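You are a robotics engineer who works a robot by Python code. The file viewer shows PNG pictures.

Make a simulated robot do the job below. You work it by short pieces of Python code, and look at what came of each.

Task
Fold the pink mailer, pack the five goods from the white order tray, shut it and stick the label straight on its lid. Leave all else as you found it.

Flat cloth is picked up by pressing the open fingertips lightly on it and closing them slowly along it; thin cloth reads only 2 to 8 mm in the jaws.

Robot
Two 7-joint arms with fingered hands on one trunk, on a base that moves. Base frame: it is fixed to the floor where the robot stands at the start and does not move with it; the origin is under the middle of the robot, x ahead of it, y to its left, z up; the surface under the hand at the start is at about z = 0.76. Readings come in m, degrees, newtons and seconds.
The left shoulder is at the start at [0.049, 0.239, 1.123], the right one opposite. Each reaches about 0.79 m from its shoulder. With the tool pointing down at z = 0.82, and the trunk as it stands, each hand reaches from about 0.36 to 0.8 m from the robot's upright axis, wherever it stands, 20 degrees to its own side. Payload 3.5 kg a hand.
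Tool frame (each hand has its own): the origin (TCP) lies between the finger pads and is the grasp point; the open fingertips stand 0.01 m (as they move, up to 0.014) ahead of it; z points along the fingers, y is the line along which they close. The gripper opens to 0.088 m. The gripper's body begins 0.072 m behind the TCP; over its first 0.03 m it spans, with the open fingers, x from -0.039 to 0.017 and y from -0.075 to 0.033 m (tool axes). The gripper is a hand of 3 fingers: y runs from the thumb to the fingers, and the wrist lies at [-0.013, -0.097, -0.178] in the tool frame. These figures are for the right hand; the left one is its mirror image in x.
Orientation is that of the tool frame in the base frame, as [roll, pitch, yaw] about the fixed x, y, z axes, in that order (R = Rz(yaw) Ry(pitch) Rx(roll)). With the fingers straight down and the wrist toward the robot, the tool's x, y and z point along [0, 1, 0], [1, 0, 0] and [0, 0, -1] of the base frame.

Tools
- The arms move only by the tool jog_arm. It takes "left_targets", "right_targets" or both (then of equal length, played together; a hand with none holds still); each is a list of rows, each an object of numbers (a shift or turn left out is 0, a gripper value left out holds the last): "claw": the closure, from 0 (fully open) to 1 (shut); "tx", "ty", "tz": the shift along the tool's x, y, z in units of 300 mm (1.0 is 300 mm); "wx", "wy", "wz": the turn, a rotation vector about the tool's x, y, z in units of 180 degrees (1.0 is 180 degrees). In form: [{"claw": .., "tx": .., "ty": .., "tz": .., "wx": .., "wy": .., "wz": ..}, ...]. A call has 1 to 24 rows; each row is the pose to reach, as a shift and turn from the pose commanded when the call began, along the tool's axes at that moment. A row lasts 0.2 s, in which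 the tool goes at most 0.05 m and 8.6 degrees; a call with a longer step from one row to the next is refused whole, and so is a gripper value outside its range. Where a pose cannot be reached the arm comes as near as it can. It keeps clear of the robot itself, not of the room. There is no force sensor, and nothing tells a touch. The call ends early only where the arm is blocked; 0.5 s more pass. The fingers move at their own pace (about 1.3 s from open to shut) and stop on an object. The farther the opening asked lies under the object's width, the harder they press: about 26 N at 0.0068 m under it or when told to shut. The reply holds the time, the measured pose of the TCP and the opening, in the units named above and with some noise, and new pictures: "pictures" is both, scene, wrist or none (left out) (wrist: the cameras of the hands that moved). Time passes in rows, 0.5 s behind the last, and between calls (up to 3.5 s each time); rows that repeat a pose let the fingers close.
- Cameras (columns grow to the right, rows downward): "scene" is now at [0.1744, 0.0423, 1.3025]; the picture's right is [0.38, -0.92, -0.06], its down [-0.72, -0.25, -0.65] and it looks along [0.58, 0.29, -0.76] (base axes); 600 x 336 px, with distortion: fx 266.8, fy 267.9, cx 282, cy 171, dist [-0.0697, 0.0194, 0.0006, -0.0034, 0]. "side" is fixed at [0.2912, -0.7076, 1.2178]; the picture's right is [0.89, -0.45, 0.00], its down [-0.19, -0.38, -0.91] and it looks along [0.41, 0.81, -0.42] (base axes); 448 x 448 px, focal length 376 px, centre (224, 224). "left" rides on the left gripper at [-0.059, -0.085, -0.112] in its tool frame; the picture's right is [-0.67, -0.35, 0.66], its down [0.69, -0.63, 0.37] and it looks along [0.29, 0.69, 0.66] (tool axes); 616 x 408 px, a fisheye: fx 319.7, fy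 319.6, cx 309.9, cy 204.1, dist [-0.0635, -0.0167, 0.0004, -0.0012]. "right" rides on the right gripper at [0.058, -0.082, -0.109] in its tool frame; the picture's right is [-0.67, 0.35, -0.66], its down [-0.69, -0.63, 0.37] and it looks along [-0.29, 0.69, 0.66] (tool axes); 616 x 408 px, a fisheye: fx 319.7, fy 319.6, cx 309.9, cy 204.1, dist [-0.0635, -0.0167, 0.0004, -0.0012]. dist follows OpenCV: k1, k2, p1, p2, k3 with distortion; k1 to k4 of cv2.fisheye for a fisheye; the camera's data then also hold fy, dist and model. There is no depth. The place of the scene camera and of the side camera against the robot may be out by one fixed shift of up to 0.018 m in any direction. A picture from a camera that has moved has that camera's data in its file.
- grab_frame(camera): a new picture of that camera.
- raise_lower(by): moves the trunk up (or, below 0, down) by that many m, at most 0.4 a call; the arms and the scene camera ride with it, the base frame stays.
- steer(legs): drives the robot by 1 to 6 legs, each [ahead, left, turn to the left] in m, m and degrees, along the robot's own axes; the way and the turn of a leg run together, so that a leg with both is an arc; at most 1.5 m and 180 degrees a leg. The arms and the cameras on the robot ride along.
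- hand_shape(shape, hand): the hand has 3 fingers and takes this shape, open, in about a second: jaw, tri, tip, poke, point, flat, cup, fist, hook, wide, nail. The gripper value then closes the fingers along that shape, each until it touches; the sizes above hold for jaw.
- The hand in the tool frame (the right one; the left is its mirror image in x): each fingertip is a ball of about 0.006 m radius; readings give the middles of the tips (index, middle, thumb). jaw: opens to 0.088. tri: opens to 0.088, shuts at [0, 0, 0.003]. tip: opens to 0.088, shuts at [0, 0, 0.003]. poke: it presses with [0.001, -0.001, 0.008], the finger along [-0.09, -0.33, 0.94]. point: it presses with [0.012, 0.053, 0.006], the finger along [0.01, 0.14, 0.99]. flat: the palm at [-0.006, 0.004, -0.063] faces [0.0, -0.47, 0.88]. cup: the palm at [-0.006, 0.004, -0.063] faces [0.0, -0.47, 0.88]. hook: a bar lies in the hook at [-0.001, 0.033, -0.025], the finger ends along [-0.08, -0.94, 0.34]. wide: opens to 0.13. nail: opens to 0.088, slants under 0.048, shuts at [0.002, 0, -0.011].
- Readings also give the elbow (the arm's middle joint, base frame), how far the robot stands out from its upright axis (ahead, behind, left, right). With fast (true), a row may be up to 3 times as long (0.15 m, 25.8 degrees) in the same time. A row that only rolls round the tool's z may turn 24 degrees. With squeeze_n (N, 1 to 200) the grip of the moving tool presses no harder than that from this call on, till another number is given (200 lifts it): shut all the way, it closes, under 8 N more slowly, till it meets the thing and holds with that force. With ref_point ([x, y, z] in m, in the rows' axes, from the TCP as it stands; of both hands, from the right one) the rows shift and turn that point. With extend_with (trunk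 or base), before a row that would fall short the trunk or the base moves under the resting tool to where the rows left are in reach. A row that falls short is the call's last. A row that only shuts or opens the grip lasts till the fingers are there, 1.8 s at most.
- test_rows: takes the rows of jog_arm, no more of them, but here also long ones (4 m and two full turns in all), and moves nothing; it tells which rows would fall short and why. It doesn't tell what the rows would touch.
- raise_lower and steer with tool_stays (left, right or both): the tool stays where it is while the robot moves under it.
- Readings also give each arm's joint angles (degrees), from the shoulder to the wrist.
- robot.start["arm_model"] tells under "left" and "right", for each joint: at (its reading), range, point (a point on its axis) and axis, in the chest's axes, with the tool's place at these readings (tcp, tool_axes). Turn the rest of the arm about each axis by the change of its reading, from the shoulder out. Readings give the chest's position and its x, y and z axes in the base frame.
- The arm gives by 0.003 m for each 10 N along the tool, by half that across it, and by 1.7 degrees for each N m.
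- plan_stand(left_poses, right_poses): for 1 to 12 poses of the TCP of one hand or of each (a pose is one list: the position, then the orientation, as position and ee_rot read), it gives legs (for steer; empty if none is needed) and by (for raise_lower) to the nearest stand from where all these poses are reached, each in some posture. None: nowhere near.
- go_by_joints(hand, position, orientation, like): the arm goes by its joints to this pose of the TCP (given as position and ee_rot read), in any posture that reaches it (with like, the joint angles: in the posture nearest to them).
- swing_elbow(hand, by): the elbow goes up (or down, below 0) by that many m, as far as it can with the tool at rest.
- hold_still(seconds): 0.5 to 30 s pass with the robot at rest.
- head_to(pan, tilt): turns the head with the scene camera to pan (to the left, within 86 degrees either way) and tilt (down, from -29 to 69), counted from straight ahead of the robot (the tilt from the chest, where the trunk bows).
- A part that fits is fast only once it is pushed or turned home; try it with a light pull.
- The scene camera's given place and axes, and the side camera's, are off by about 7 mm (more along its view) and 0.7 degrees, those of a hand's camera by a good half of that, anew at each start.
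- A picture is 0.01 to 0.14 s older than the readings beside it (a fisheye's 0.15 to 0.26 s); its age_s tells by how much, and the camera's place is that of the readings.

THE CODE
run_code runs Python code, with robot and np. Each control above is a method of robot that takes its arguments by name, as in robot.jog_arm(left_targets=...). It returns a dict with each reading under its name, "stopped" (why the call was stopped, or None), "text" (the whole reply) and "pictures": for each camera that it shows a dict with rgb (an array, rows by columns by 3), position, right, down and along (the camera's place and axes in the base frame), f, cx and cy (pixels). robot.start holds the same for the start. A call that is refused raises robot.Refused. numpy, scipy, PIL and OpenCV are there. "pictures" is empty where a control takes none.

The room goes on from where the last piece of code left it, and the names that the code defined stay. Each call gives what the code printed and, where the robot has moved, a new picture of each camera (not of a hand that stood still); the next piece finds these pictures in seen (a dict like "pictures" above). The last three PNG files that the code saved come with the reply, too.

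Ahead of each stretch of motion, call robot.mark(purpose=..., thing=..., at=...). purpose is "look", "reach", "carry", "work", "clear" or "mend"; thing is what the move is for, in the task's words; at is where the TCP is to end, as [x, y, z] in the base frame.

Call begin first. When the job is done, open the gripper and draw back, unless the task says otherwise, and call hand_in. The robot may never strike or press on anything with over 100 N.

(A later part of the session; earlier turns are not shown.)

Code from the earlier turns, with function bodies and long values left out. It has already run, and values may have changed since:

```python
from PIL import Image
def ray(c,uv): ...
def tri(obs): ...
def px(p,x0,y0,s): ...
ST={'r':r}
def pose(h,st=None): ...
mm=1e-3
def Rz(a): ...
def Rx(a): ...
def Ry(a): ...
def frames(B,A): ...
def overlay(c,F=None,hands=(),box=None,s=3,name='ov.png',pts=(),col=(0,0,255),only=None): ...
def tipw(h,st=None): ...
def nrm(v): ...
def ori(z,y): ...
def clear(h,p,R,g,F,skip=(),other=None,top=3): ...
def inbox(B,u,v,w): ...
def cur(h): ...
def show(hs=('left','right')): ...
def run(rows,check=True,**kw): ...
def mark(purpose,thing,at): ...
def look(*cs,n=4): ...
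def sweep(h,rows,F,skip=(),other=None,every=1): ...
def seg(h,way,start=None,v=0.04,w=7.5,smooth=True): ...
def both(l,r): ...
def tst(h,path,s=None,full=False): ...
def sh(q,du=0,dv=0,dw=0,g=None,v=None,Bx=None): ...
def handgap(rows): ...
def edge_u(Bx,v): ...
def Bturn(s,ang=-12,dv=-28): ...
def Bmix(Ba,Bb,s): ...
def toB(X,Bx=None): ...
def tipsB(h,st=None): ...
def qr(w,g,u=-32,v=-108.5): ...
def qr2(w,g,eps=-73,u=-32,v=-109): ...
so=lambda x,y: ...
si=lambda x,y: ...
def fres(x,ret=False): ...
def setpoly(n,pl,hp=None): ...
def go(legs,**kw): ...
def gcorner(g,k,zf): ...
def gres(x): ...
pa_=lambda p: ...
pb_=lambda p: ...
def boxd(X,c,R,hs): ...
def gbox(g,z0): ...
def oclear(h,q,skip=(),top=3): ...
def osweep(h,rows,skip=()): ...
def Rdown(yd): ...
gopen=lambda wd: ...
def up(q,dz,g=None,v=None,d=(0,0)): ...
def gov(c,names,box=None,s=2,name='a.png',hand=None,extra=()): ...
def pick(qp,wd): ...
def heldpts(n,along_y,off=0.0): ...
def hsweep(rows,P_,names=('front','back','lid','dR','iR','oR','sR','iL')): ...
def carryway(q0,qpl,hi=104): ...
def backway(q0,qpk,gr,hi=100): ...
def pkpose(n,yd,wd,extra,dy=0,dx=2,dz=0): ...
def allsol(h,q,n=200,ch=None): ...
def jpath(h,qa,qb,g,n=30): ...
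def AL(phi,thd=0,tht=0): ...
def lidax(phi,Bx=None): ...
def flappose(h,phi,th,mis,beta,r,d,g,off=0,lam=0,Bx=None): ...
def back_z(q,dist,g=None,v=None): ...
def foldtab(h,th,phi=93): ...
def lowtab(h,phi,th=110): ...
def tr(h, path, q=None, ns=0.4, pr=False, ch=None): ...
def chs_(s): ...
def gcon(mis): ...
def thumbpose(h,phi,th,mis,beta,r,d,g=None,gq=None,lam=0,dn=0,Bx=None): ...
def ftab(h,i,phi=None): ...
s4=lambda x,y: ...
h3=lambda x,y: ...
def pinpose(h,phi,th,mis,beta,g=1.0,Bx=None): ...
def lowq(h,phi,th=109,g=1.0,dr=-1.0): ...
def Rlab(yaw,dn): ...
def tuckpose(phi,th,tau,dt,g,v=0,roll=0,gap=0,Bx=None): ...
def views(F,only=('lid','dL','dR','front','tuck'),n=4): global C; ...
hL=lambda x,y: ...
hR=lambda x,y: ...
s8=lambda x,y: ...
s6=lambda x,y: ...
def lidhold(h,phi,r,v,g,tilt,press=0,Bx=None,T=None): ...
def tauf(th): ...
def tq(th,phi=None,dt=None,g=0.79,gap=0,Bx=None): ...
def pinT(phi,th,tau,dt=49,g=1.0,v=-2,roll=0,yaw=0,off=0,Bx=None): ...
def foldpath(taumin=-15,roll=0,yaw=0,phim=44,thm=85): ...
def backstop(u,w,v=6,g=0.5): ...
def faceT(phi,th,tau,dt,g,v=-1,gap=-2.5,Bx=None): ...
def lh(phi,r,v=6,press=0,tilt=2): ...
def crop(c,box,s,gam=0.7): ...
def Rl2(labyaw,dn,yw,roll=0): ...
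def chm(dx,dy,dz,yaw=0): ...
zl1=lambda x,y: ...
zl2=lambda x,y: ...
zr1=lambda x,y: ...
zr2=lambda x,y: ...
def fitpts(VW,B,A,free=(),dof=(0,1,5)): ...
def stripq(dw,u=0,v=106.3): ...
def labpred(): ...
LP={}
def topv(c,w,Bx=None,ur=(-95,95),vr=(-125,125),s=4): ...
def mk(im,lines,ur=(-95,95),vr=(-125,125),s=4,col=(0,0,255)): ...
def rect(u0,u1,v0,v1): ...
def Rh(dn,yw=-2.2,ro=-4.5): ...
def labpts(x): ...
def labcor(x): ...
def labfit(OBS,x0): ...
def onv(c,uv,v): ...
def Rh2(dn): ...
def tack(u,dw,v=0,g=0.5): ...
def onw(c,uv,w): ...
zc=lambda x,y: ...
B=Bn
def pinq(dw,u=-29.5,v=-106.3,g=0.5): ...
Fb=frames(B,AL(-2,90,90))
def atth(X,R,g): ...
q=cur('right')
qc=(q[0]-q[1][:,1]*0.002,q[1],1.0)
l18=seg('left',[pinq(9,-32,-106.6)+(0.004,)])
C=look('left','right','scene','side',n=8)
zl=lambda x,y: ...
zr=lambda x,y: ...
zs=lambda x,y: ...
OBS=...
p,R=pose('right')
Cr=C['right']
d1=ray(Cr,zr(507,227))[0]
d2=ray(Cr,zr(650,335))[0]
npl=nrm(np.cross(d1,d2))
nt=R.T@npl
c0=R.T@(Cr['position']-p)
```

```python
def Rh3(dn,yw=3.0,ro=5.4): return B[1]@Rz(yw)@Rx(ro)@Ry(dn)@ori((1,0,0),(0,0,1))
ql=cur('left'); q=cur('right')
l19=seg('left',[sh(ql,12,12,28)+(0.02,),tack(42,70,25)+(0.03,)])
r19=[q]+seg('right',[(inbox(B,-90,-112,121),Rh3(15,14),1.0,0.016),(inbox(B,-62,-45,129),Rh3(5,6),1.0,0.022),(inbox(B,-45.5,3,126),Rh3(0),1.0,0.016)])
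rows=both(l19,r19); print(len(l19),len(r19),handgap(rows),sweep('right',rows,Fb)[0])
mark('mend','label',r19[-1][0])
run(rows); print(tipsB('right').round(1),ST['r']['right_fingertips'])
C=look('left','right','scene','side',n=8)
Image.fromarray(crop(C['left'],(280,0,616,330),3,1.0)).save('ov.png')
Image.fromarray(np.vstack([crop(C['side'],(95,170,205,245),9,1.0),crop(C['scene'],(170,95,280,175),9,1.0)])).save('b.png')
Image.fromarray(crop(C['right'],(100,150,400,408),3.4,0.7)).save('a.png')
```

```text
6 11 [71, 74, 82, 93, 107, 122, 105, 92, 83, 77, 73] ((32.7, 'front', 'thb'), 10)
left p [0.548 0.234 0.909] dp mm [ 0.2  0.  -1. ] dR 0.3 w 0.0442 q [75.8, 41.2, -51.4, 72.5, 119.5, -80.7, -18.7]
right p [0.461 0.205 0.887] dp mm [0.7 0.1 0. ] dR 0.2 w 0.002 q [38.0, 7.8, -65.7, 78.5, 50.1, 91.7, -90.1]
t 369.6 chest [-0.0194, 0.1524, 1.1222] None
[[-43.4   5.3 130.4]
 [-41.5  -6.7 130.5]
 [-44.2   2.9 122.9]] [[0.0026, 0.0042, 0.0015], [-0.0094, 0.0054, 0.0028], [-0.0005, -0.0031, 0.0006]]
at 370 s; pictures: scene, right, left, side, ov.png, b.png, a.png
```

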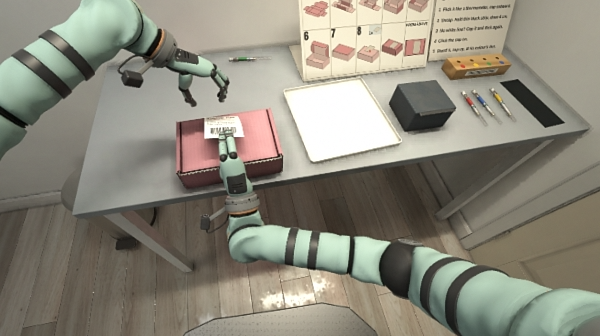

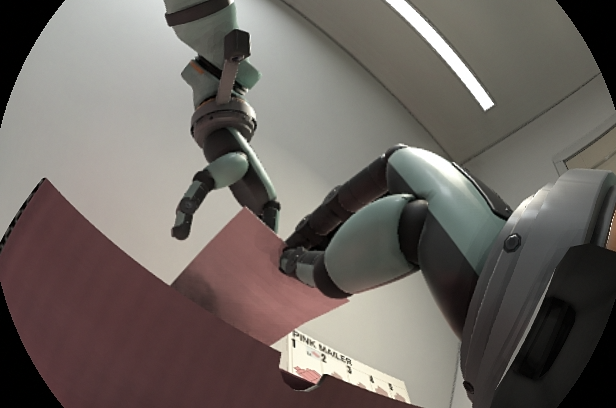

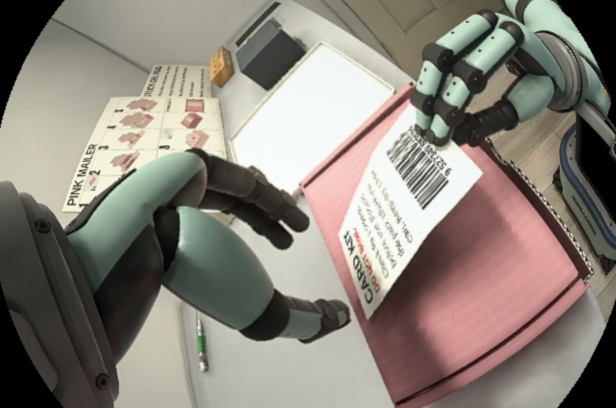

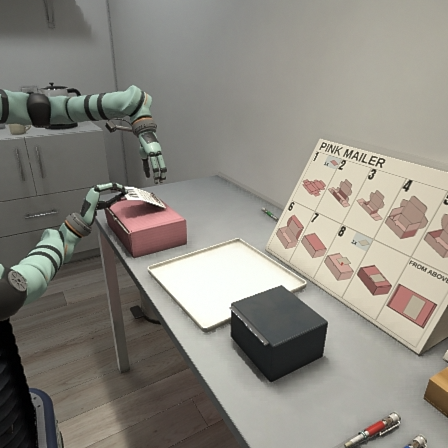

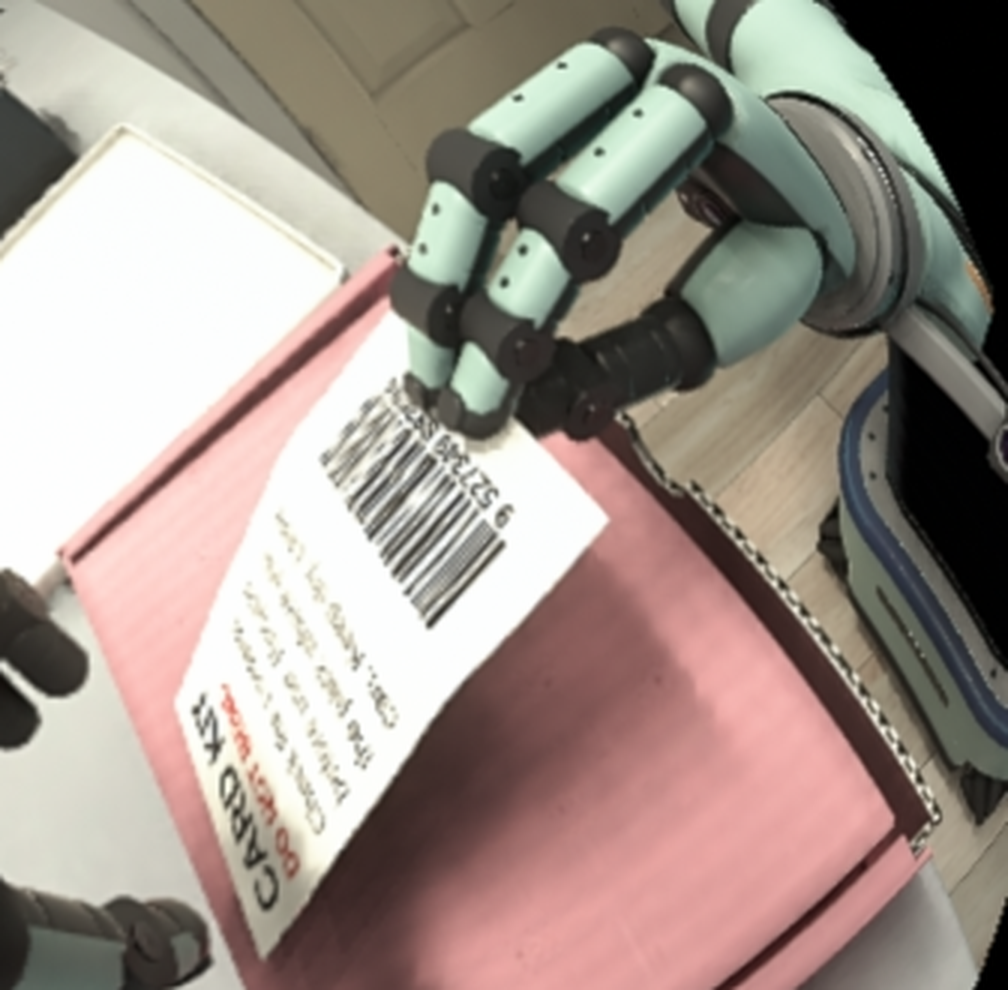

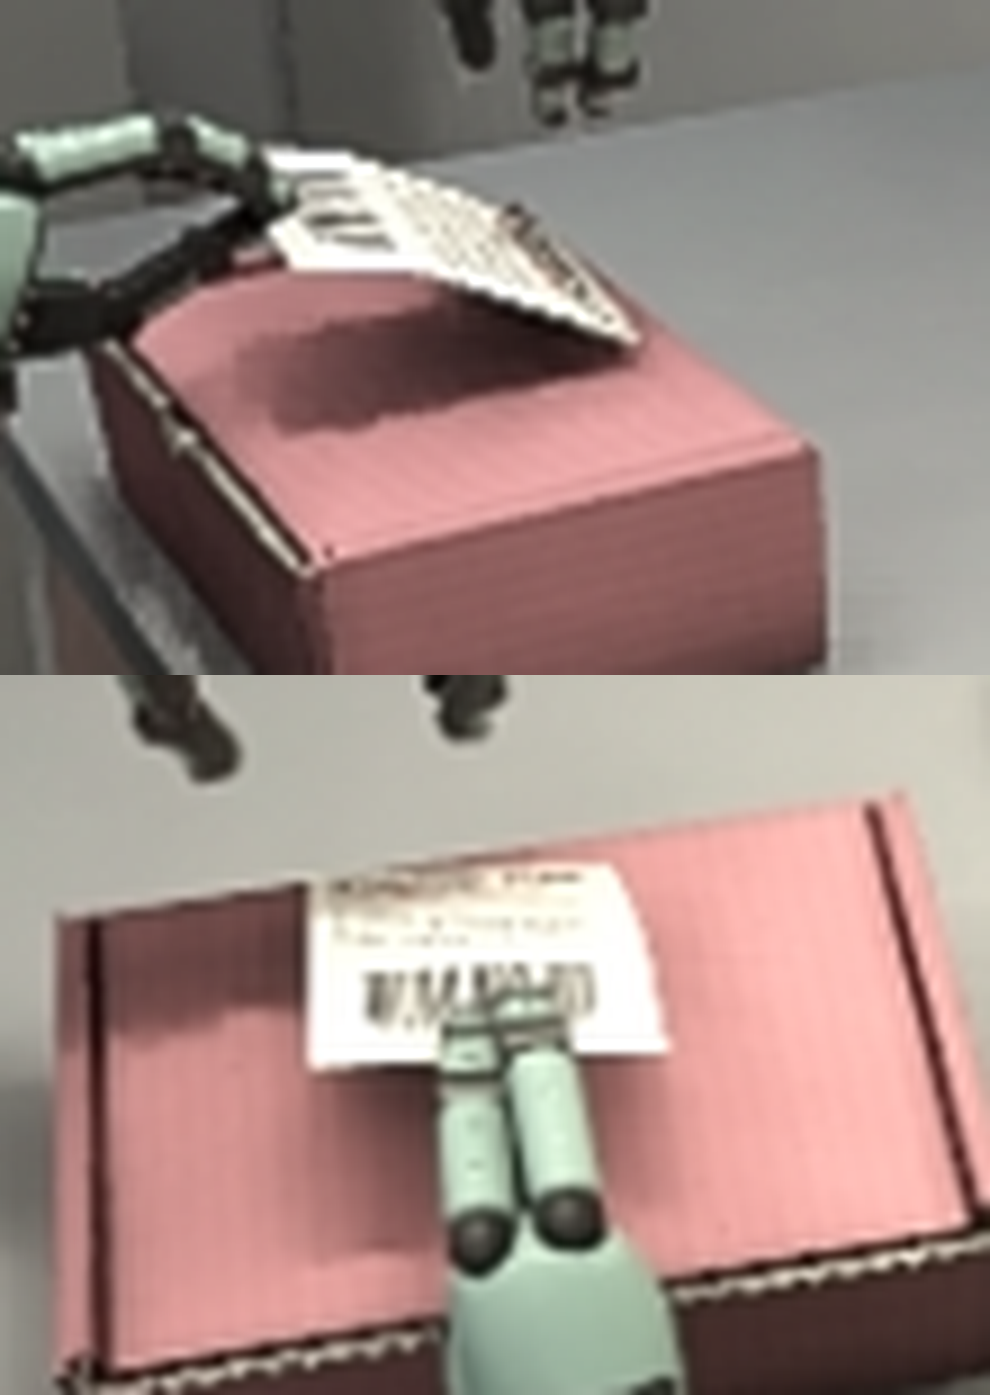

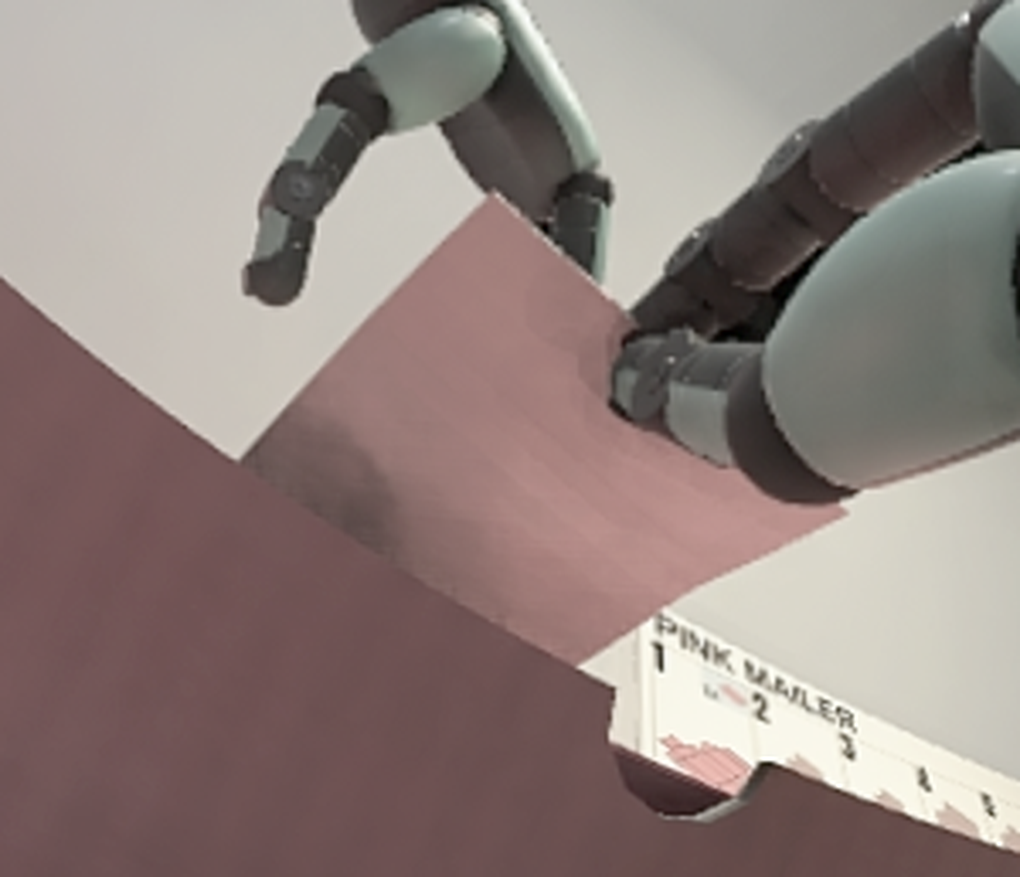

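```python
C=look('left','right','scene','side',n=8)
a=crop(C['left'],(280,0,616,408),3); Image.fromarray(a).save('a.png')
b=crop(C['right'],(100,100,450,408),3.4); Image.fromarray(b).save('b.png')
s1=crop(C['side'],(95,170,205,245),9); s2=crop(C['scene'],(170,95,280,170),9)
Image.fromarray(np.vstack([s1,s2])).save('c.png')
show(); print(tipsB('right').round(1)); print(tipsB('left').round(1))
```

```text
left p [0.548 0.234 0.909] dp mm [ 0.2  0.  -1. ] dR 0.3 w 0.0442 q [75.8, 41.2, -51.4, 72.5, 119.5, -80.7, -18.7]
right p [0.461 0.205 0.887] dp mm [0.7 0.1 0. ] dR 0.2 w 0.002 q [38.0, 7.8, -65.7, 78.5, 50.1, 91.7, -90.1]
t 369.6 chest [-0.0194, 0.1524, 1.1222] None
[[-43.4   5.3 130.4]
 [-41.5  -6.7 130.5]
 [-44.2   2.9 122.9]]
[[ 42.3  -3.6 144.4]
 [ 56.9  -2.5 144.3]
 [ 41.8  53.8 145.4]]
at 370 s; pictures: a.png, b.png, c.png
```

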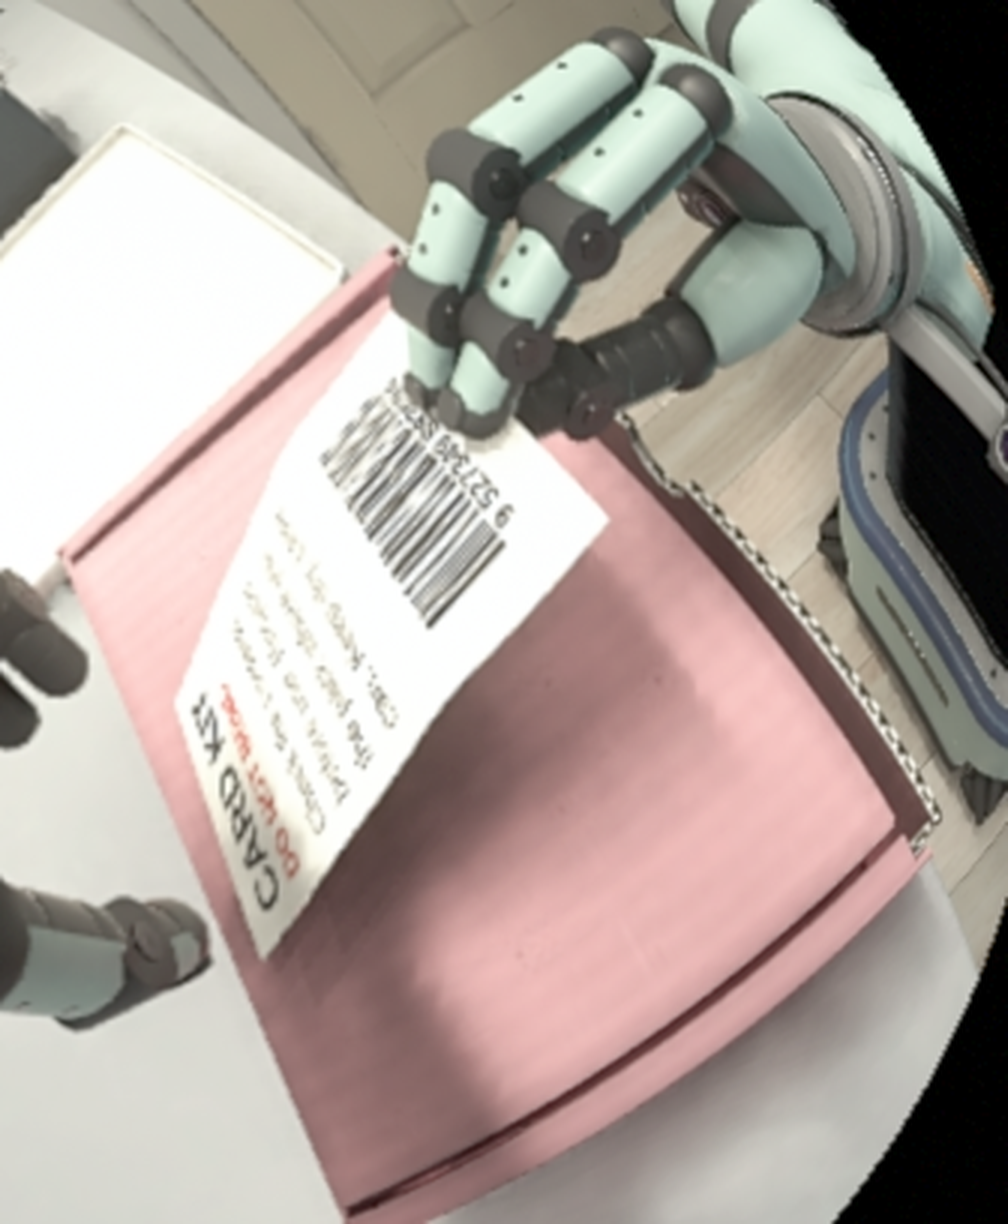

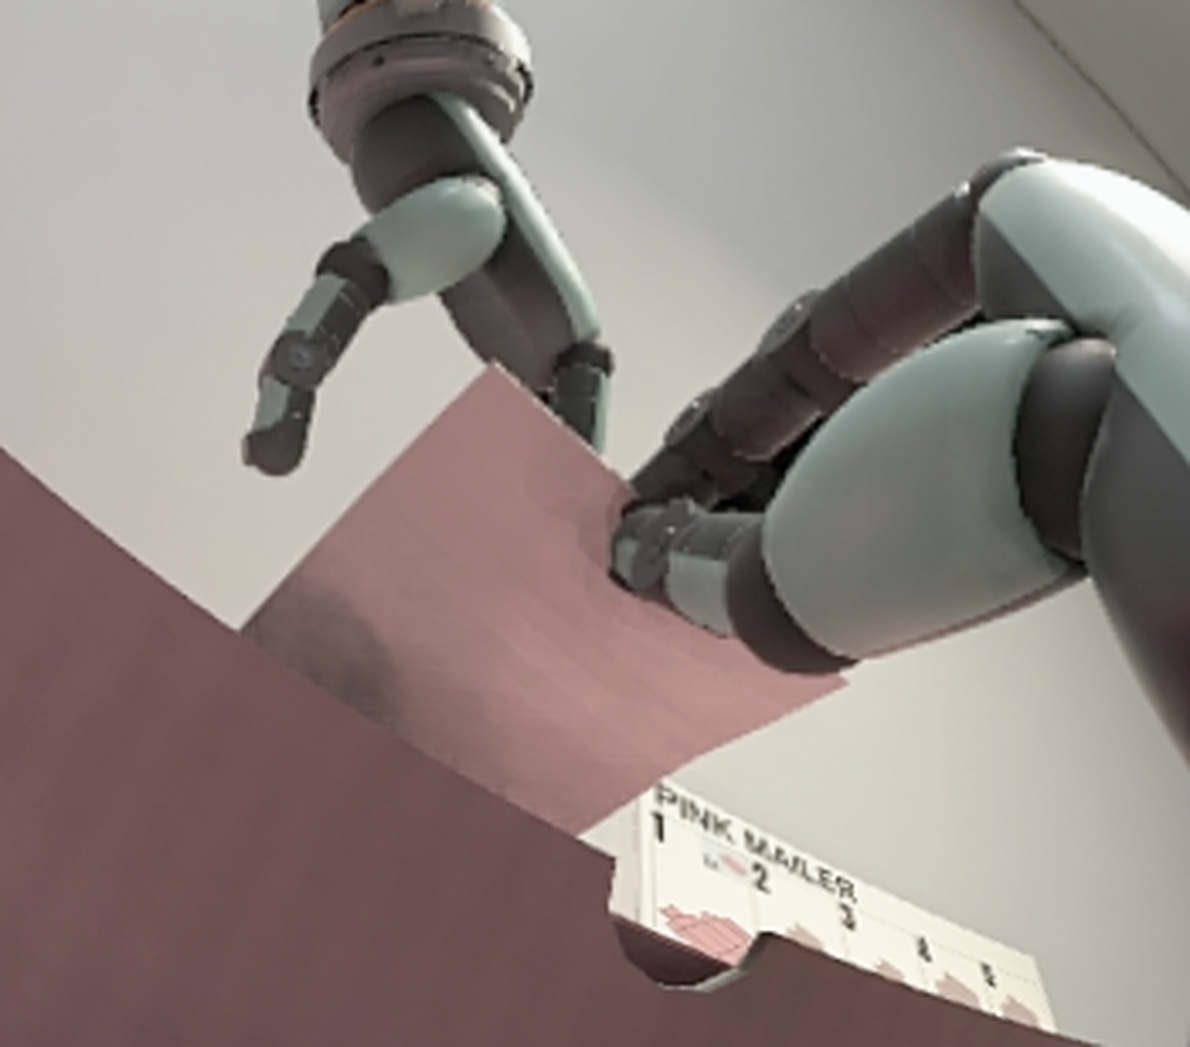

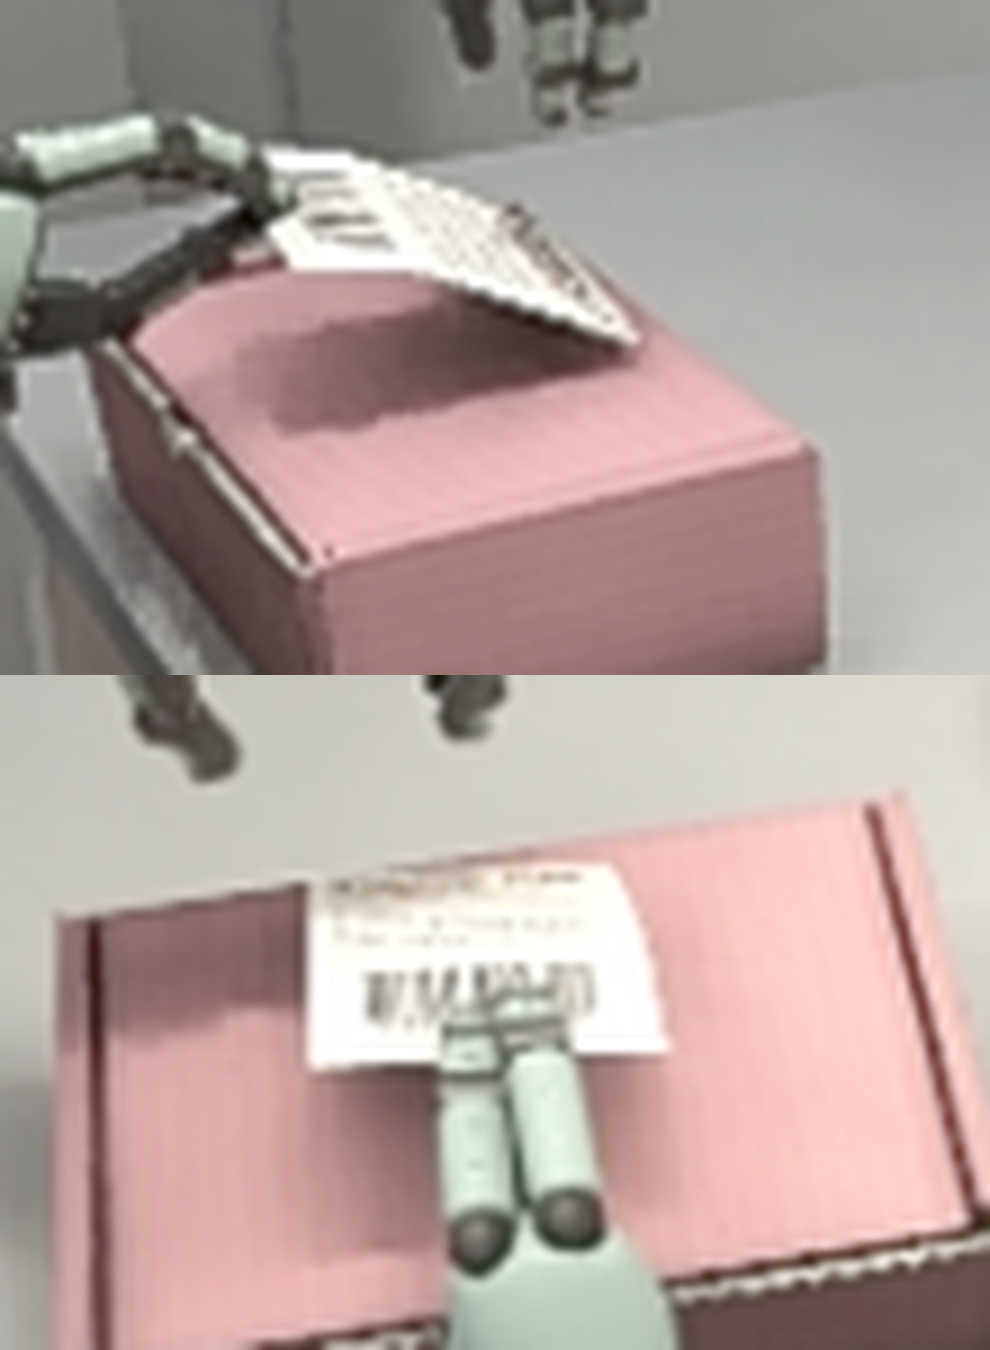

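```python
L_=lambda p:(C['left'],px(p,280,0,3)); S_=lambda p:(C['side'],px(p,95,170,9)); N_=lambda p:(C['scene'],px((p[0],p[1]-675),170,95,9)); R_=lambda p:(C['right'],px(p,100,100,3.4))
OBS={'fL':[L_((262,958)),N_((307,885))],'fR':[L_((175,705)),S_((640,342)),N_((607,865))],'nL':[L_((610,520)),N_((309,1068)),R_((494,363))],'nR':[S_((293,266)),N_((670,1050)),R_((848,681))]}
for k,o in OBS.items():
    X,r=tri(o); print(k,toB(X)[0].round(1),r)
x=labfit(OBS,[-46,0,124,0,5,15,25,30])
```

```text
fL [53.6 45.4 88.2] [array([2.2, 0.5]), array([ 0.3, -0.6])]
fR [ 54.2 -29.2  75.9] [array([0.7, 0.8]), array([ 0.1, -0.4]), array([0.4, 0.2])]
nL [-46.6  38.9 133.1] [array([-0.7,  1.4]), array([1.2, 0.2]), array([-2. , -3.8])]
nR [-48.  -36.4 121.4] [array([0., 0.]), array([0.6, 0.3]), array([-1.8, -1.5])]
near u,v,w, yaw, roll, slopes [-47.3   0.  127.4  -0.3   8.9   5.6  32.4  35.4] res 4.5
{'nL': array([-47.1,  38.6, 133.4]), 'nR': array([-47.5, -38.6, 121.3]), 'fL': array([55.1, 45.4, 87.3]), 'fR': array([ 54.8, -31.8,  75.2]), '1L': array([ -8.8,  39. , 129.8]), '1R': array([ -9.1, -38.2, 117.6]), '2L': array([ 23.7,  42.1, 109.4]), '2R': array([ 23.4, -35.1,  97.2])}
at 370 s; pictures: none, as the robot has not moved
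```

```python
O_=ori((1,0,0),(0,0,1))
Rrel=Rx(-8.9)@Rz(0.3)@Rz(3)@Rx(5.4)@O_
def Rh4(dn,yw=0,ro=0): return B[1]@Rz(yw)@Ry(dn)@Rx(ro)@Rrel
p,R=pose('right'); Nt=R.T@(inbox(B,-47.3,0,127.4)-p); print('near edge in tool',(Nt/mm).round(1), toB(p).round(1))
def lay(u,w,dn,v=0,yw=0,ro=0,g=1.0):
    R=Rh4(dn,yw,ro); return (inbox(B,u,v,w)-R@Nt,R,g)
print([ (j['range']) for j in robot.start['arm_model']['right']['joints']] if 'joints' in robot.start['arm_model']['right'] else robot.start['arm_model']['right'])
```

```text
near edge in tool [-2.7  1.7 -2.7] [[-44.8   3.  126. ]]
{'at': [135.45, 36.06, -114.37, 112.07, -122.13, 65.96, -88.15], 'range': [[-66.0, 170.0], [-23.0, 147.0], [-147.0, 147.0], [2.0, 144.0], [-164.0, 164.0], [-164.0, 164.0], [-172.0, 172.0]], 'point': [[0.0375, -0.1749, 0.0006], [0.0514, -0.2323, 0.0331], [0.1112, -0.2423, 0.1001], [0.2653, -0.2425, 0.2468], [0.3082, -0.1651, 0.2098], [0.3501, -0.0128, 0.0965], [0.3904, -0.0127, 0.059]], 'axis': [[-0.0004, -0.9558, 0.2939], [0.7141, -0.206, -0.669], [0.6623, -0.1108, 0.741], [-0.5569, 0.5888, 0.5858], [0.2157, 0.7837, -0.5826], [-0.2237, -0.0245, -0.9744], [0.7319, 0.001, -0.6814]], 'slides': [False, False, False, False, False, False, False], 'tcp': [0.4765, 0.0002, -0.0616], 'tool_axes': [[0.0016, 1.0, 0.0032], [0.9847, -0.0022, 0.1744], [0.1745, 0.0029, -0.9847]]}
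at 370 s; pictures: none, as the robot has not moved
```

```python
Fs=frames(B,AL(-2,90,90)); print(list(Fs))
W=[lay(-45.5,117,0),lay(-50,108,5),lay(-52.5,101,12),lay(-53,95,20),lay(-51,89.8,30)]
print(tst('right',W)); 
for k in range(1,len(W)+1): print(tr('right',[cur('right')]+W[:k]), toB(W[k-1][0]).round(1), clear('right',*W[k-1],Fs))
```

```text
['base', 'front', 'back', 'lid', 'tuck', 'efL', 'ebL', 'dL', 'oL', 'sL', 'iL', 'efR', 'ebR', 'dR', 'oR', 'sR', 'iR']
OK
(array([ 39.,  10., -68.,  78.,  52.,  87., -93.]), np.float64(0.0), 32, array([ 0.18, -0.09,  0.86])) [[-43.    2.8 115.1]] [(21.7, 'front', 'thb'), (28.7, 'lid', 'thb'), (28.7, 'tuck', 'thb')]
(array([ 37.,  11., -67.,  82.,  57.,  84., -96.]), np.float64(0.0), 33, array([ 0.18, -0.1 ,  0.85])) [[-47.7   2.8 105.9]] [(18.9, 'front', 'thb'), (23.6, 'lid', 'thb'), (23.6, 'tuck', 'thb')]
(array([  36.,   12.,  -66.,   87.,   66.,   80., -100.]), np.float64(0.0), 33, array([ 0.17, -0.11,  0.85])) [[-50.4   2.8  98.7]] [(15.6, 'front', 'thb'), (19.0, 'lid', 'thb'), (19.2, 'tuck', 'thb')]
(array([  34.,   12.,  -64.,   93.,   77.,   76., -107.]), np.float64(0.0), 33, array([ 0.16, -0.11,  0.85])) [[-51.3   2.8  92.4]] [(12.5, 'front', 'thb'), (13.5, 'lid', 'thb'), (15.1, 'tuck', 'thb')]
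(array([  34.,   12.,  -62.,   98.,   91.,   74., -117.]), np.float64(0.0), 33, array([ 0.16, -0.11,  0.85])) [[-49.7   2.8  86.9]] [(8.1, 'lid', 'thb'), (11.4, 'front', 'thb'), (12.6, 'tuck', 'thb')]
at 370 s; pictures: scene, side
```

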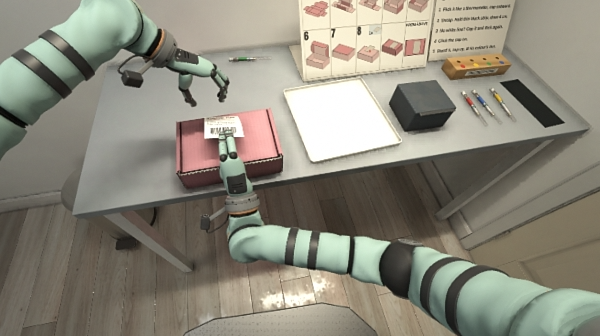

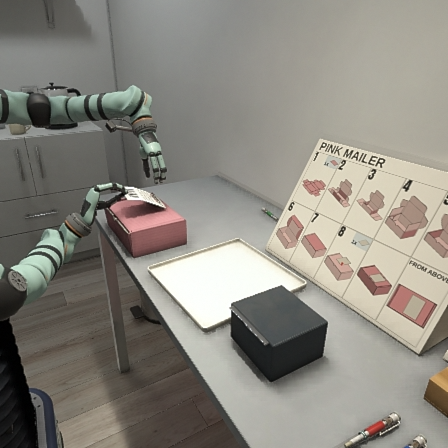

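```python
W=[lay(-46,122,0)+(0.006,),lay(-45.5,116,0)+(0.005,),lay(-50,108,5)+(0.006,),lay(-52.5,101,12)+(0.006,)]
rows={'right':seg('right',W,v=0.006,w=7.5)}; print(len(rows['right']))
mark('carry','label',W[-1][0])
run(rows)
C=look('left','right','scene','side',n=8)
def pics(w=69):
    a=mk(topv(C['left'],w),rect(-57.7,57.7,-39.1,39.1)+rect(-70,70,-100,100)); b=mk(topv(C['scene'],w),rect(-57.7,57.7,-39.1,39.1)+rect(-70,70,-100,100))
    Image.fromarray(np.vstack([a,b])).save('a.png')
    Image.fromarray(crop(C['left'],(280,0,616,408),3)).save('b.png')
    s1=crop(C['side'],(95,170,205,245),9); s2=crop(C['right'],(150,150,425,360),3.6)
    Image.fromarray(np.vstack([s1,s2])).save('c.png')
pics()
```

```text
8
right p [0.455 0.205 0.859] dp mm [-0.4 -0.  -1.1] dR 0.2 w 0.002 q [35.0, 12.2, -65.8, 88.4, 66.3, 79.0, -100.3]
t 371.6 chest [-0.0196, 0.1522, 1.1222] None
at 372 s; pictures: scene, right, side, a.png, b.png, c.png
```

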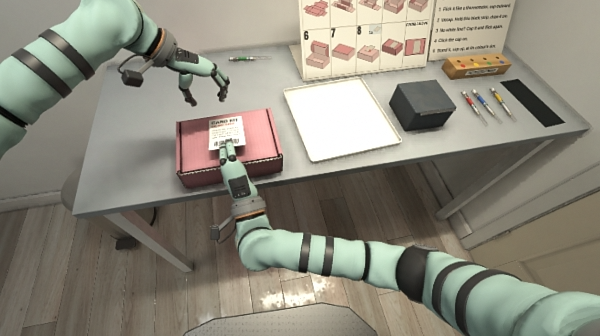

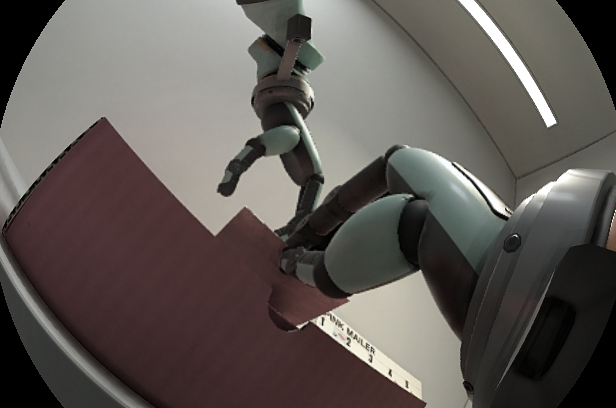

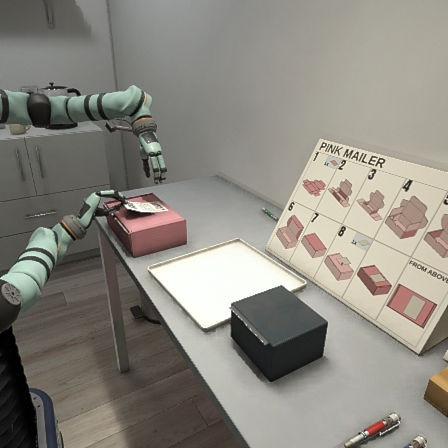

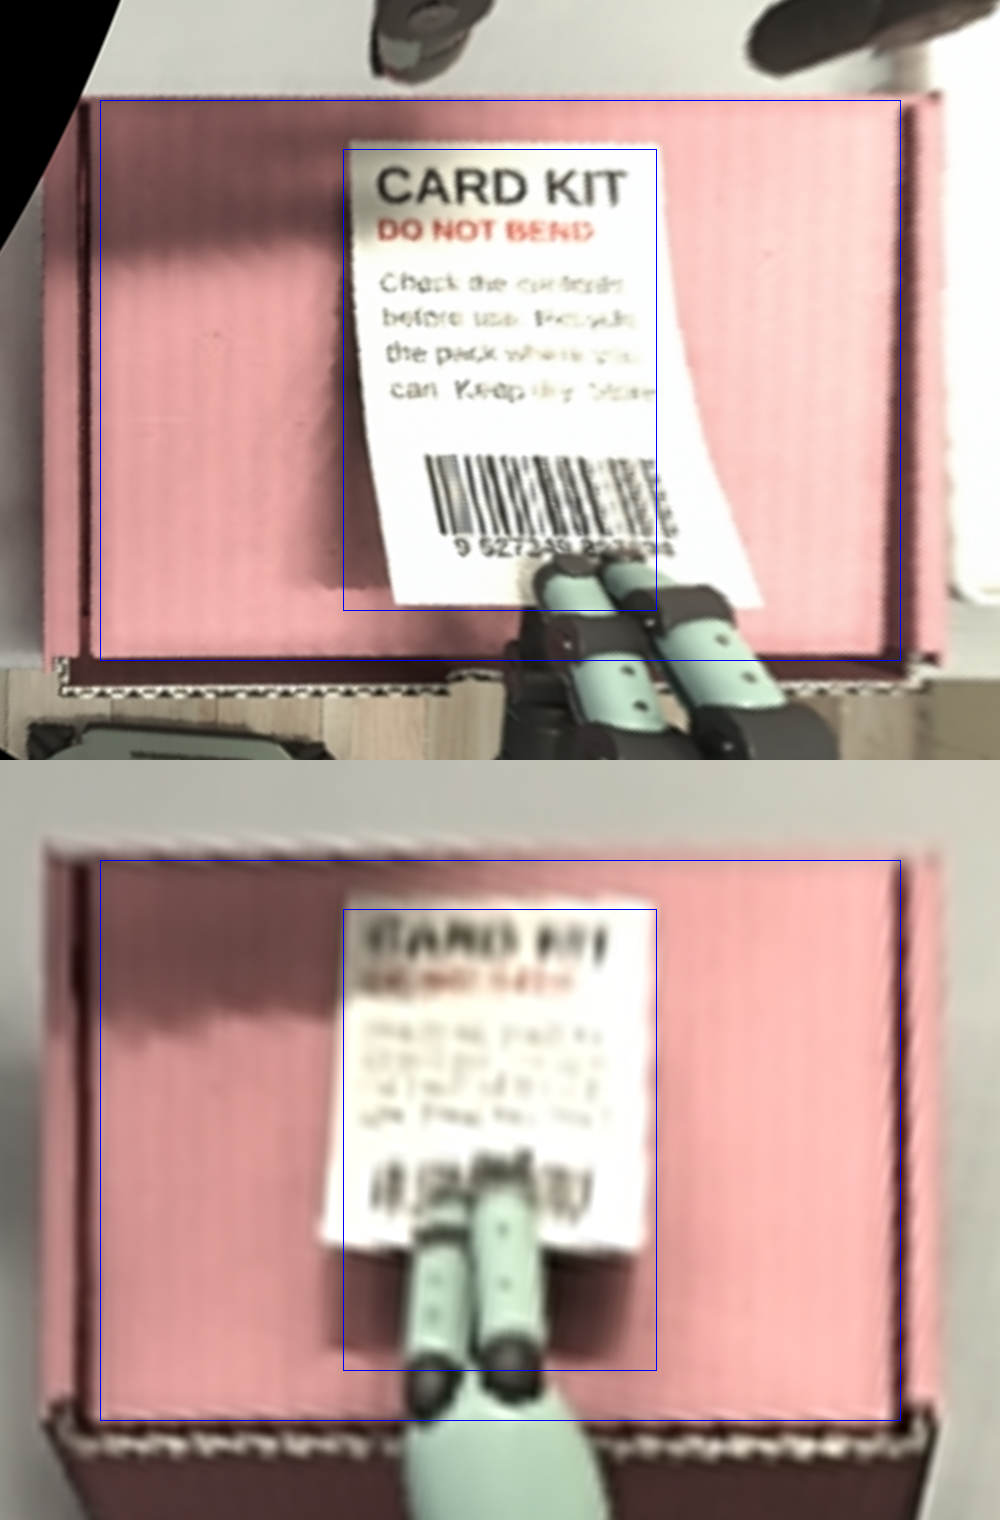

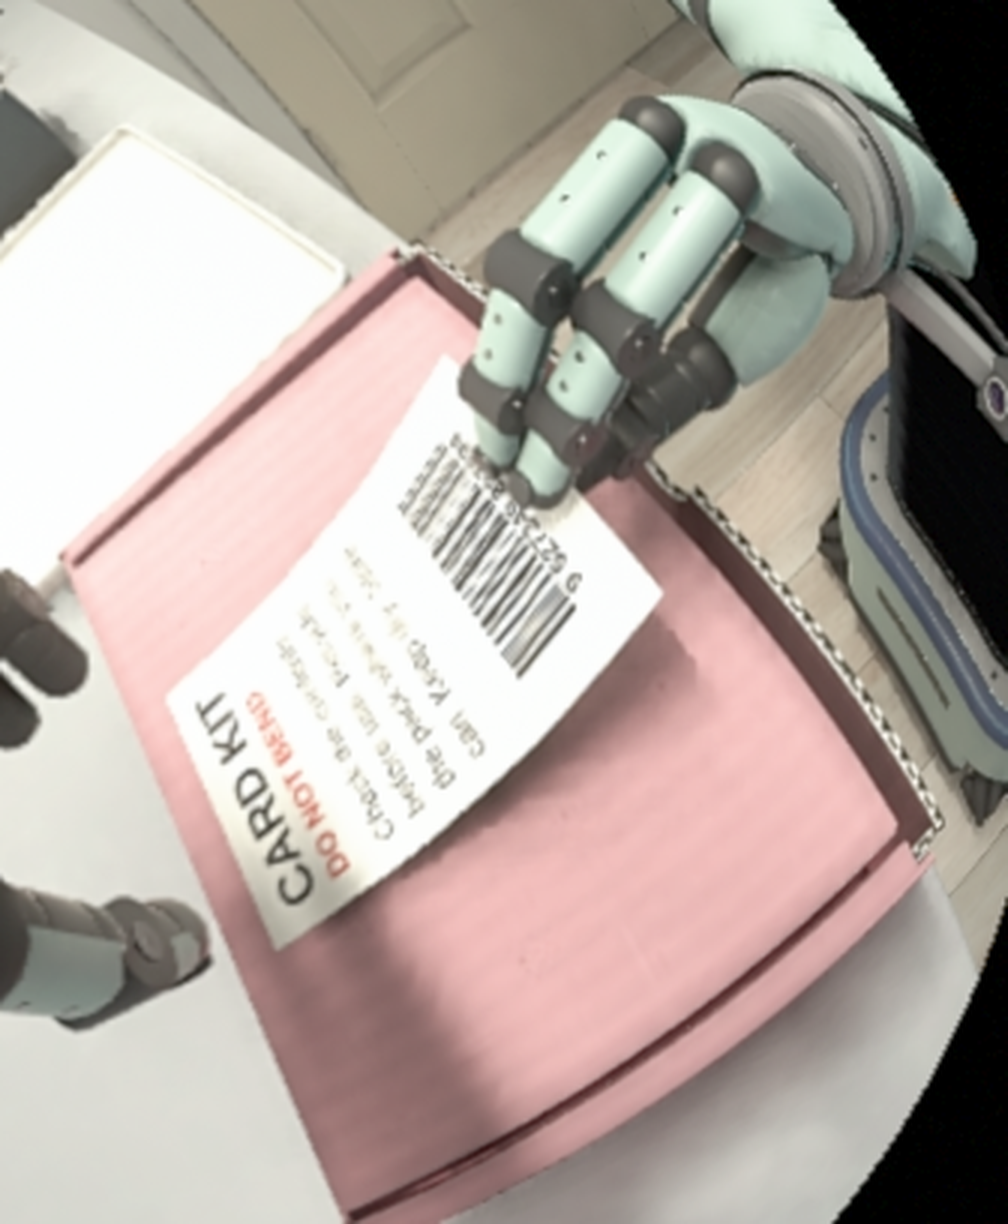

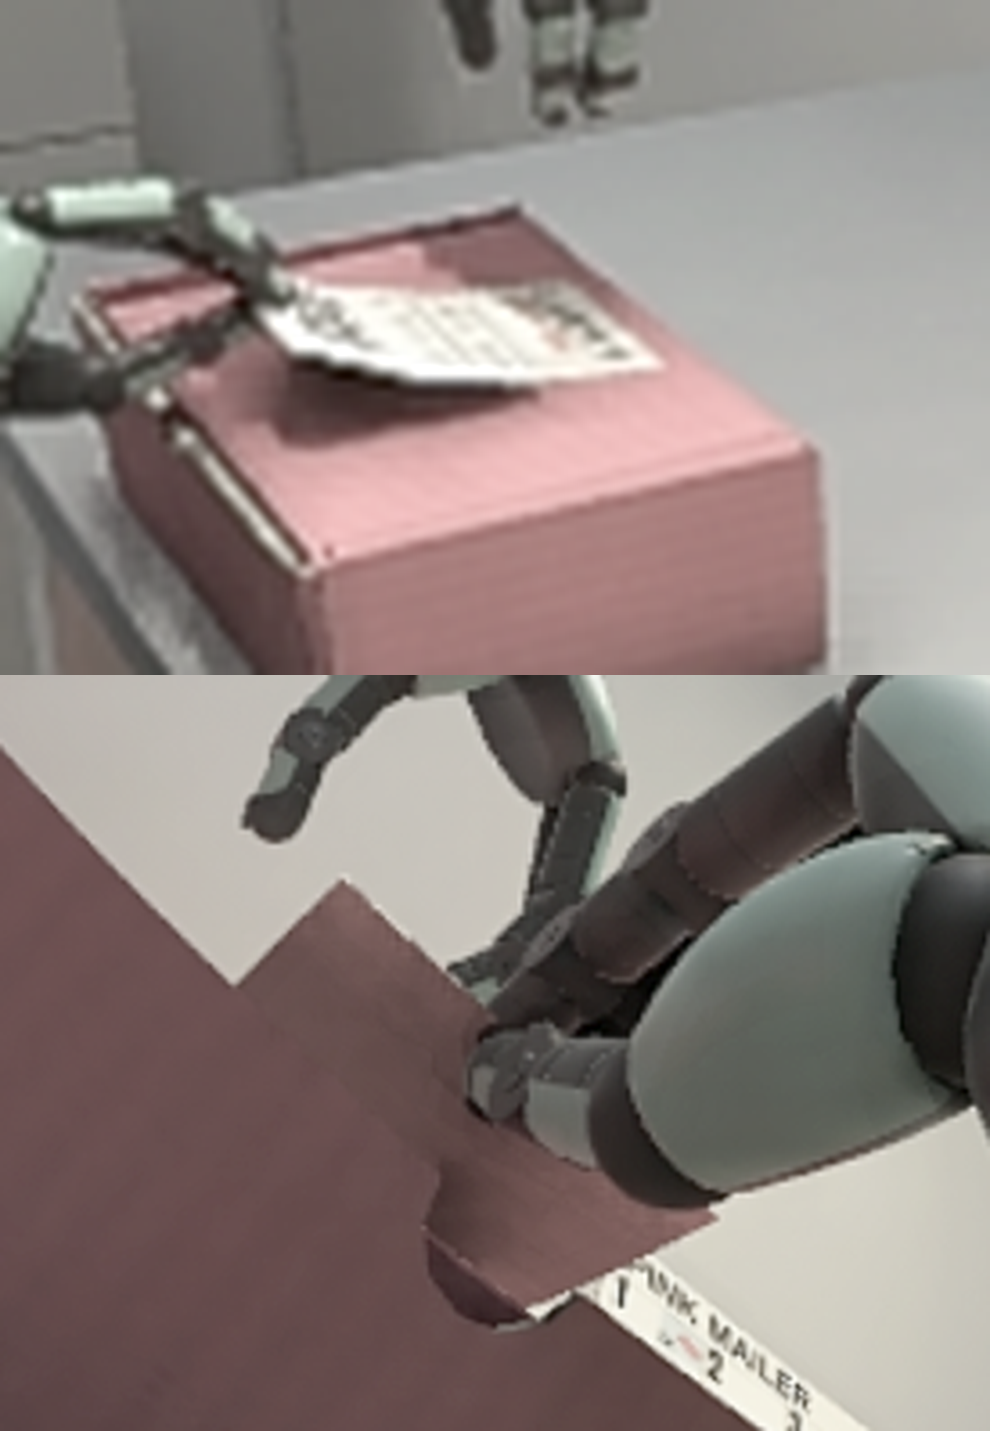

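```python
R_=lambda p:(C['right'],px((p[0],p[1]-675),150,150,3.6))
OBS={'fL':[L_((276,950)),S_((578,281))],'fR':[L_((165,695)),S_((665,368))],'nL':[L_((662,594)),R_((344,879))],'nR':[L_((446,355)),S_((283,348)),R_((719,1217))]}
for k,o in OBS.items():
    X,r=tri(o); print(k,toB(X)[0].round(1),r)
x=labfit(OBS,[-50,0,100,0,0,35,15,0])
print(tipsB('right').round(1), ST['r']['right_fingertips'])
Image.fromarray(np.hstack([crop(C['right'],(255,225,335,305),9,0.5),crop(C['left'],(420,125,500,205),9,0.6)])).save('a.png')
```

```text
fL [60.5 37.3 69.6] [array([-1.2,  0.4]), array([-0.3,  0.2])]
fR [ 57.6 -39.2  69.9] [array([ 0.8, -0.2]), array([ 0.2, -0.1])]
nL [-51.4  38.   99.3] [array([-0.6, -1.4]), array([-1.5, -0.5])]
nR [-53.2 -38.1  99.6] [array([ 0.8, -1.5]), array([ 0.2, -0.2]), array([-1.5,  1. ])]
near u,v,w, yaw, roll, slopes [-51.9  -0.2  99.9  -0.8   0.   15.6  15.1  16.1] res 2.7
{'nL': array([-51.3,  38.9,  99.9]), 'nR': array([-52.4, -39.3,  99.9]), 'fL': array([59.9, 37.3, 68.9]), 'fR': array([ 58.8, -40.9,  68.9]), '1L': array([-14.2,  38.4,  89.6]), '1R': array([-15.4, -39.8,  89.6]), '2L': array([22.9, 37.9, 79.6]), '2R': array([ 21.8, -40.3,  79.5])}
[[-46.8   6.2 102.9]
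 [-46.2  -6.1 102.7]
 [-50.    3.2  95.4]] [[0.0029, 0.0062, 0.0029], [-0.0094, 0.0054, 0.0028], [0.0005, -0.0019, 0.0013]]
at 372 s; pictures: a.png
```

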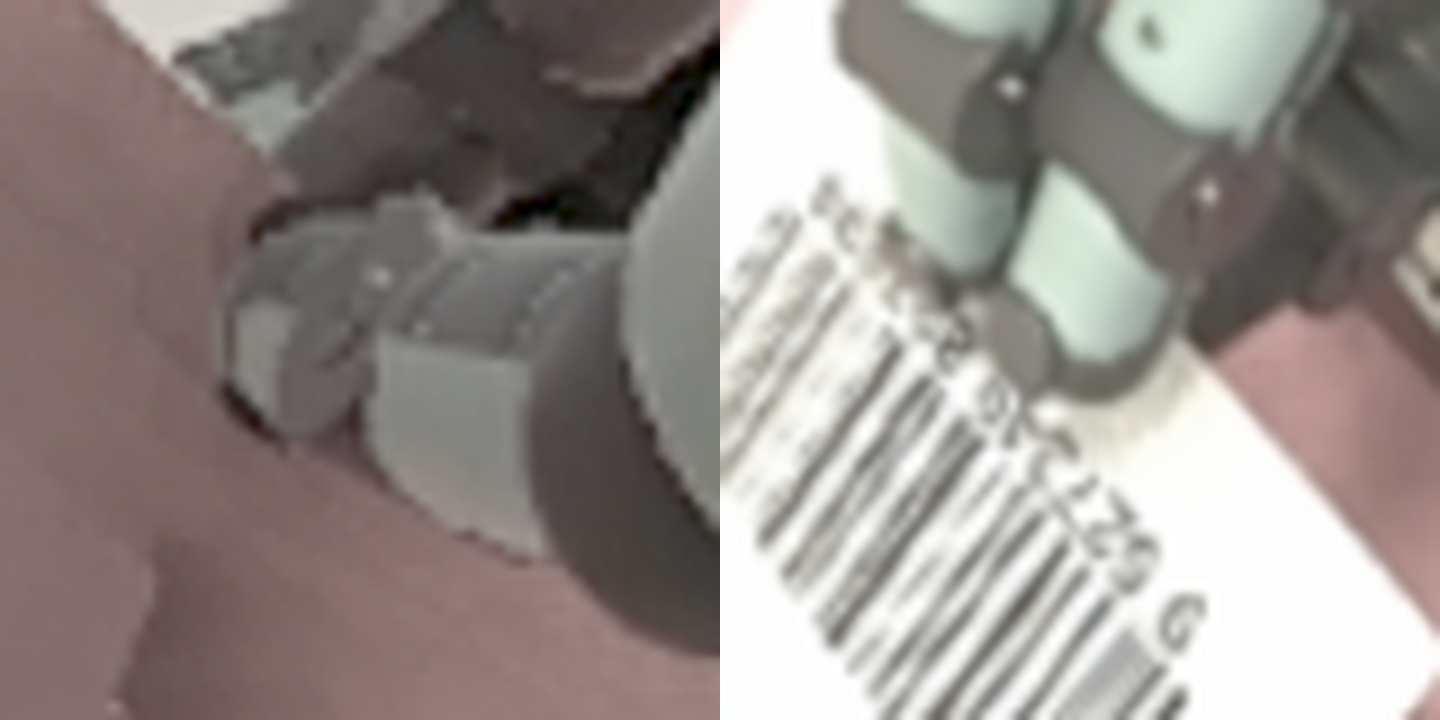

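```python
Wr=[lay(-53,95,20,v=0.5,yw=0.4)+(0.006,),lay(-52.8,89,29,v=0.7,yw=0.7)+(0.006,)]
r=seg('right',Wr,v=0.006,w=7.5)
l=seg('left',[tack(38,25,0),tack(37,7,0)+(0.01,)],v=0.015)
rows=both(l,r); print(len(l),len(r),handgap(rows),sweep('right',rows,Fs))
mark('carry','label',Wr[-1][0])
run(rows)
C=look('left','right','scene','side',n=8)
def pics(w=69,lb=(200,0,616,408)):
    a=mk(topv(C['left'],w),rect(-59,59,-39.1,39.1)+rect(-70,70,-100,100)); b=mk(topv(C['scene'],w),rect(-59,59,-39.1,39.1)+rect(-70,70,-100,100))
    Image.fromarray(np.vstack([a,b])).save('a.png')
    Image.fromarray(crop(C['left'],lb,3)).save('b.png')
    s1=crop(C['side'],(95,170,205,245),9); s2=crop(C['right'],(150,150,425,360),3.6)
    Image.fromarray(np.vstack([s1,s2])).save('c.png')
pics(); print(tipsB('left').round(1),tipsB('right').round(1))
```

```text
6 6 [80, 77, 75, 74, 72, 71] [((7.3, 'lid', 'thb'), 5), ((9.1, 'lid', 'thb'), 4), ((11.1, 'lid', 'thb'), 3)]
left p [0.545 0.21  0.845] dp mm [ 0.   0.9 -1.8] dR 0.3 w 0.0442 q [71.6, 34.9, -52.7, 68.0, 112.8, -74.7, -23.2]
right p [0.455 0.205 0.847] dp mm [ 0.3  0.1 -0.1] dR 0.2 w 0.002 q [33.1, 12.8, -62.0, 98.7, 89.9, 73.7, -115.5]
t 373.1 chest [-0.0199, 0.1523, 1.1226] None
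[[ 37.2 -27.8  80.7]
 [ 51.8 -26.6  80.6]
 [ 36.7  29.6  81.7]] [[-46.    7.   90. ]
 [-45.3  -5.3  89.7]
 [-51.1   4.   83.8]]
at 373 s; pictures: scene, right, left, side, a.png, b.png, c.png
```

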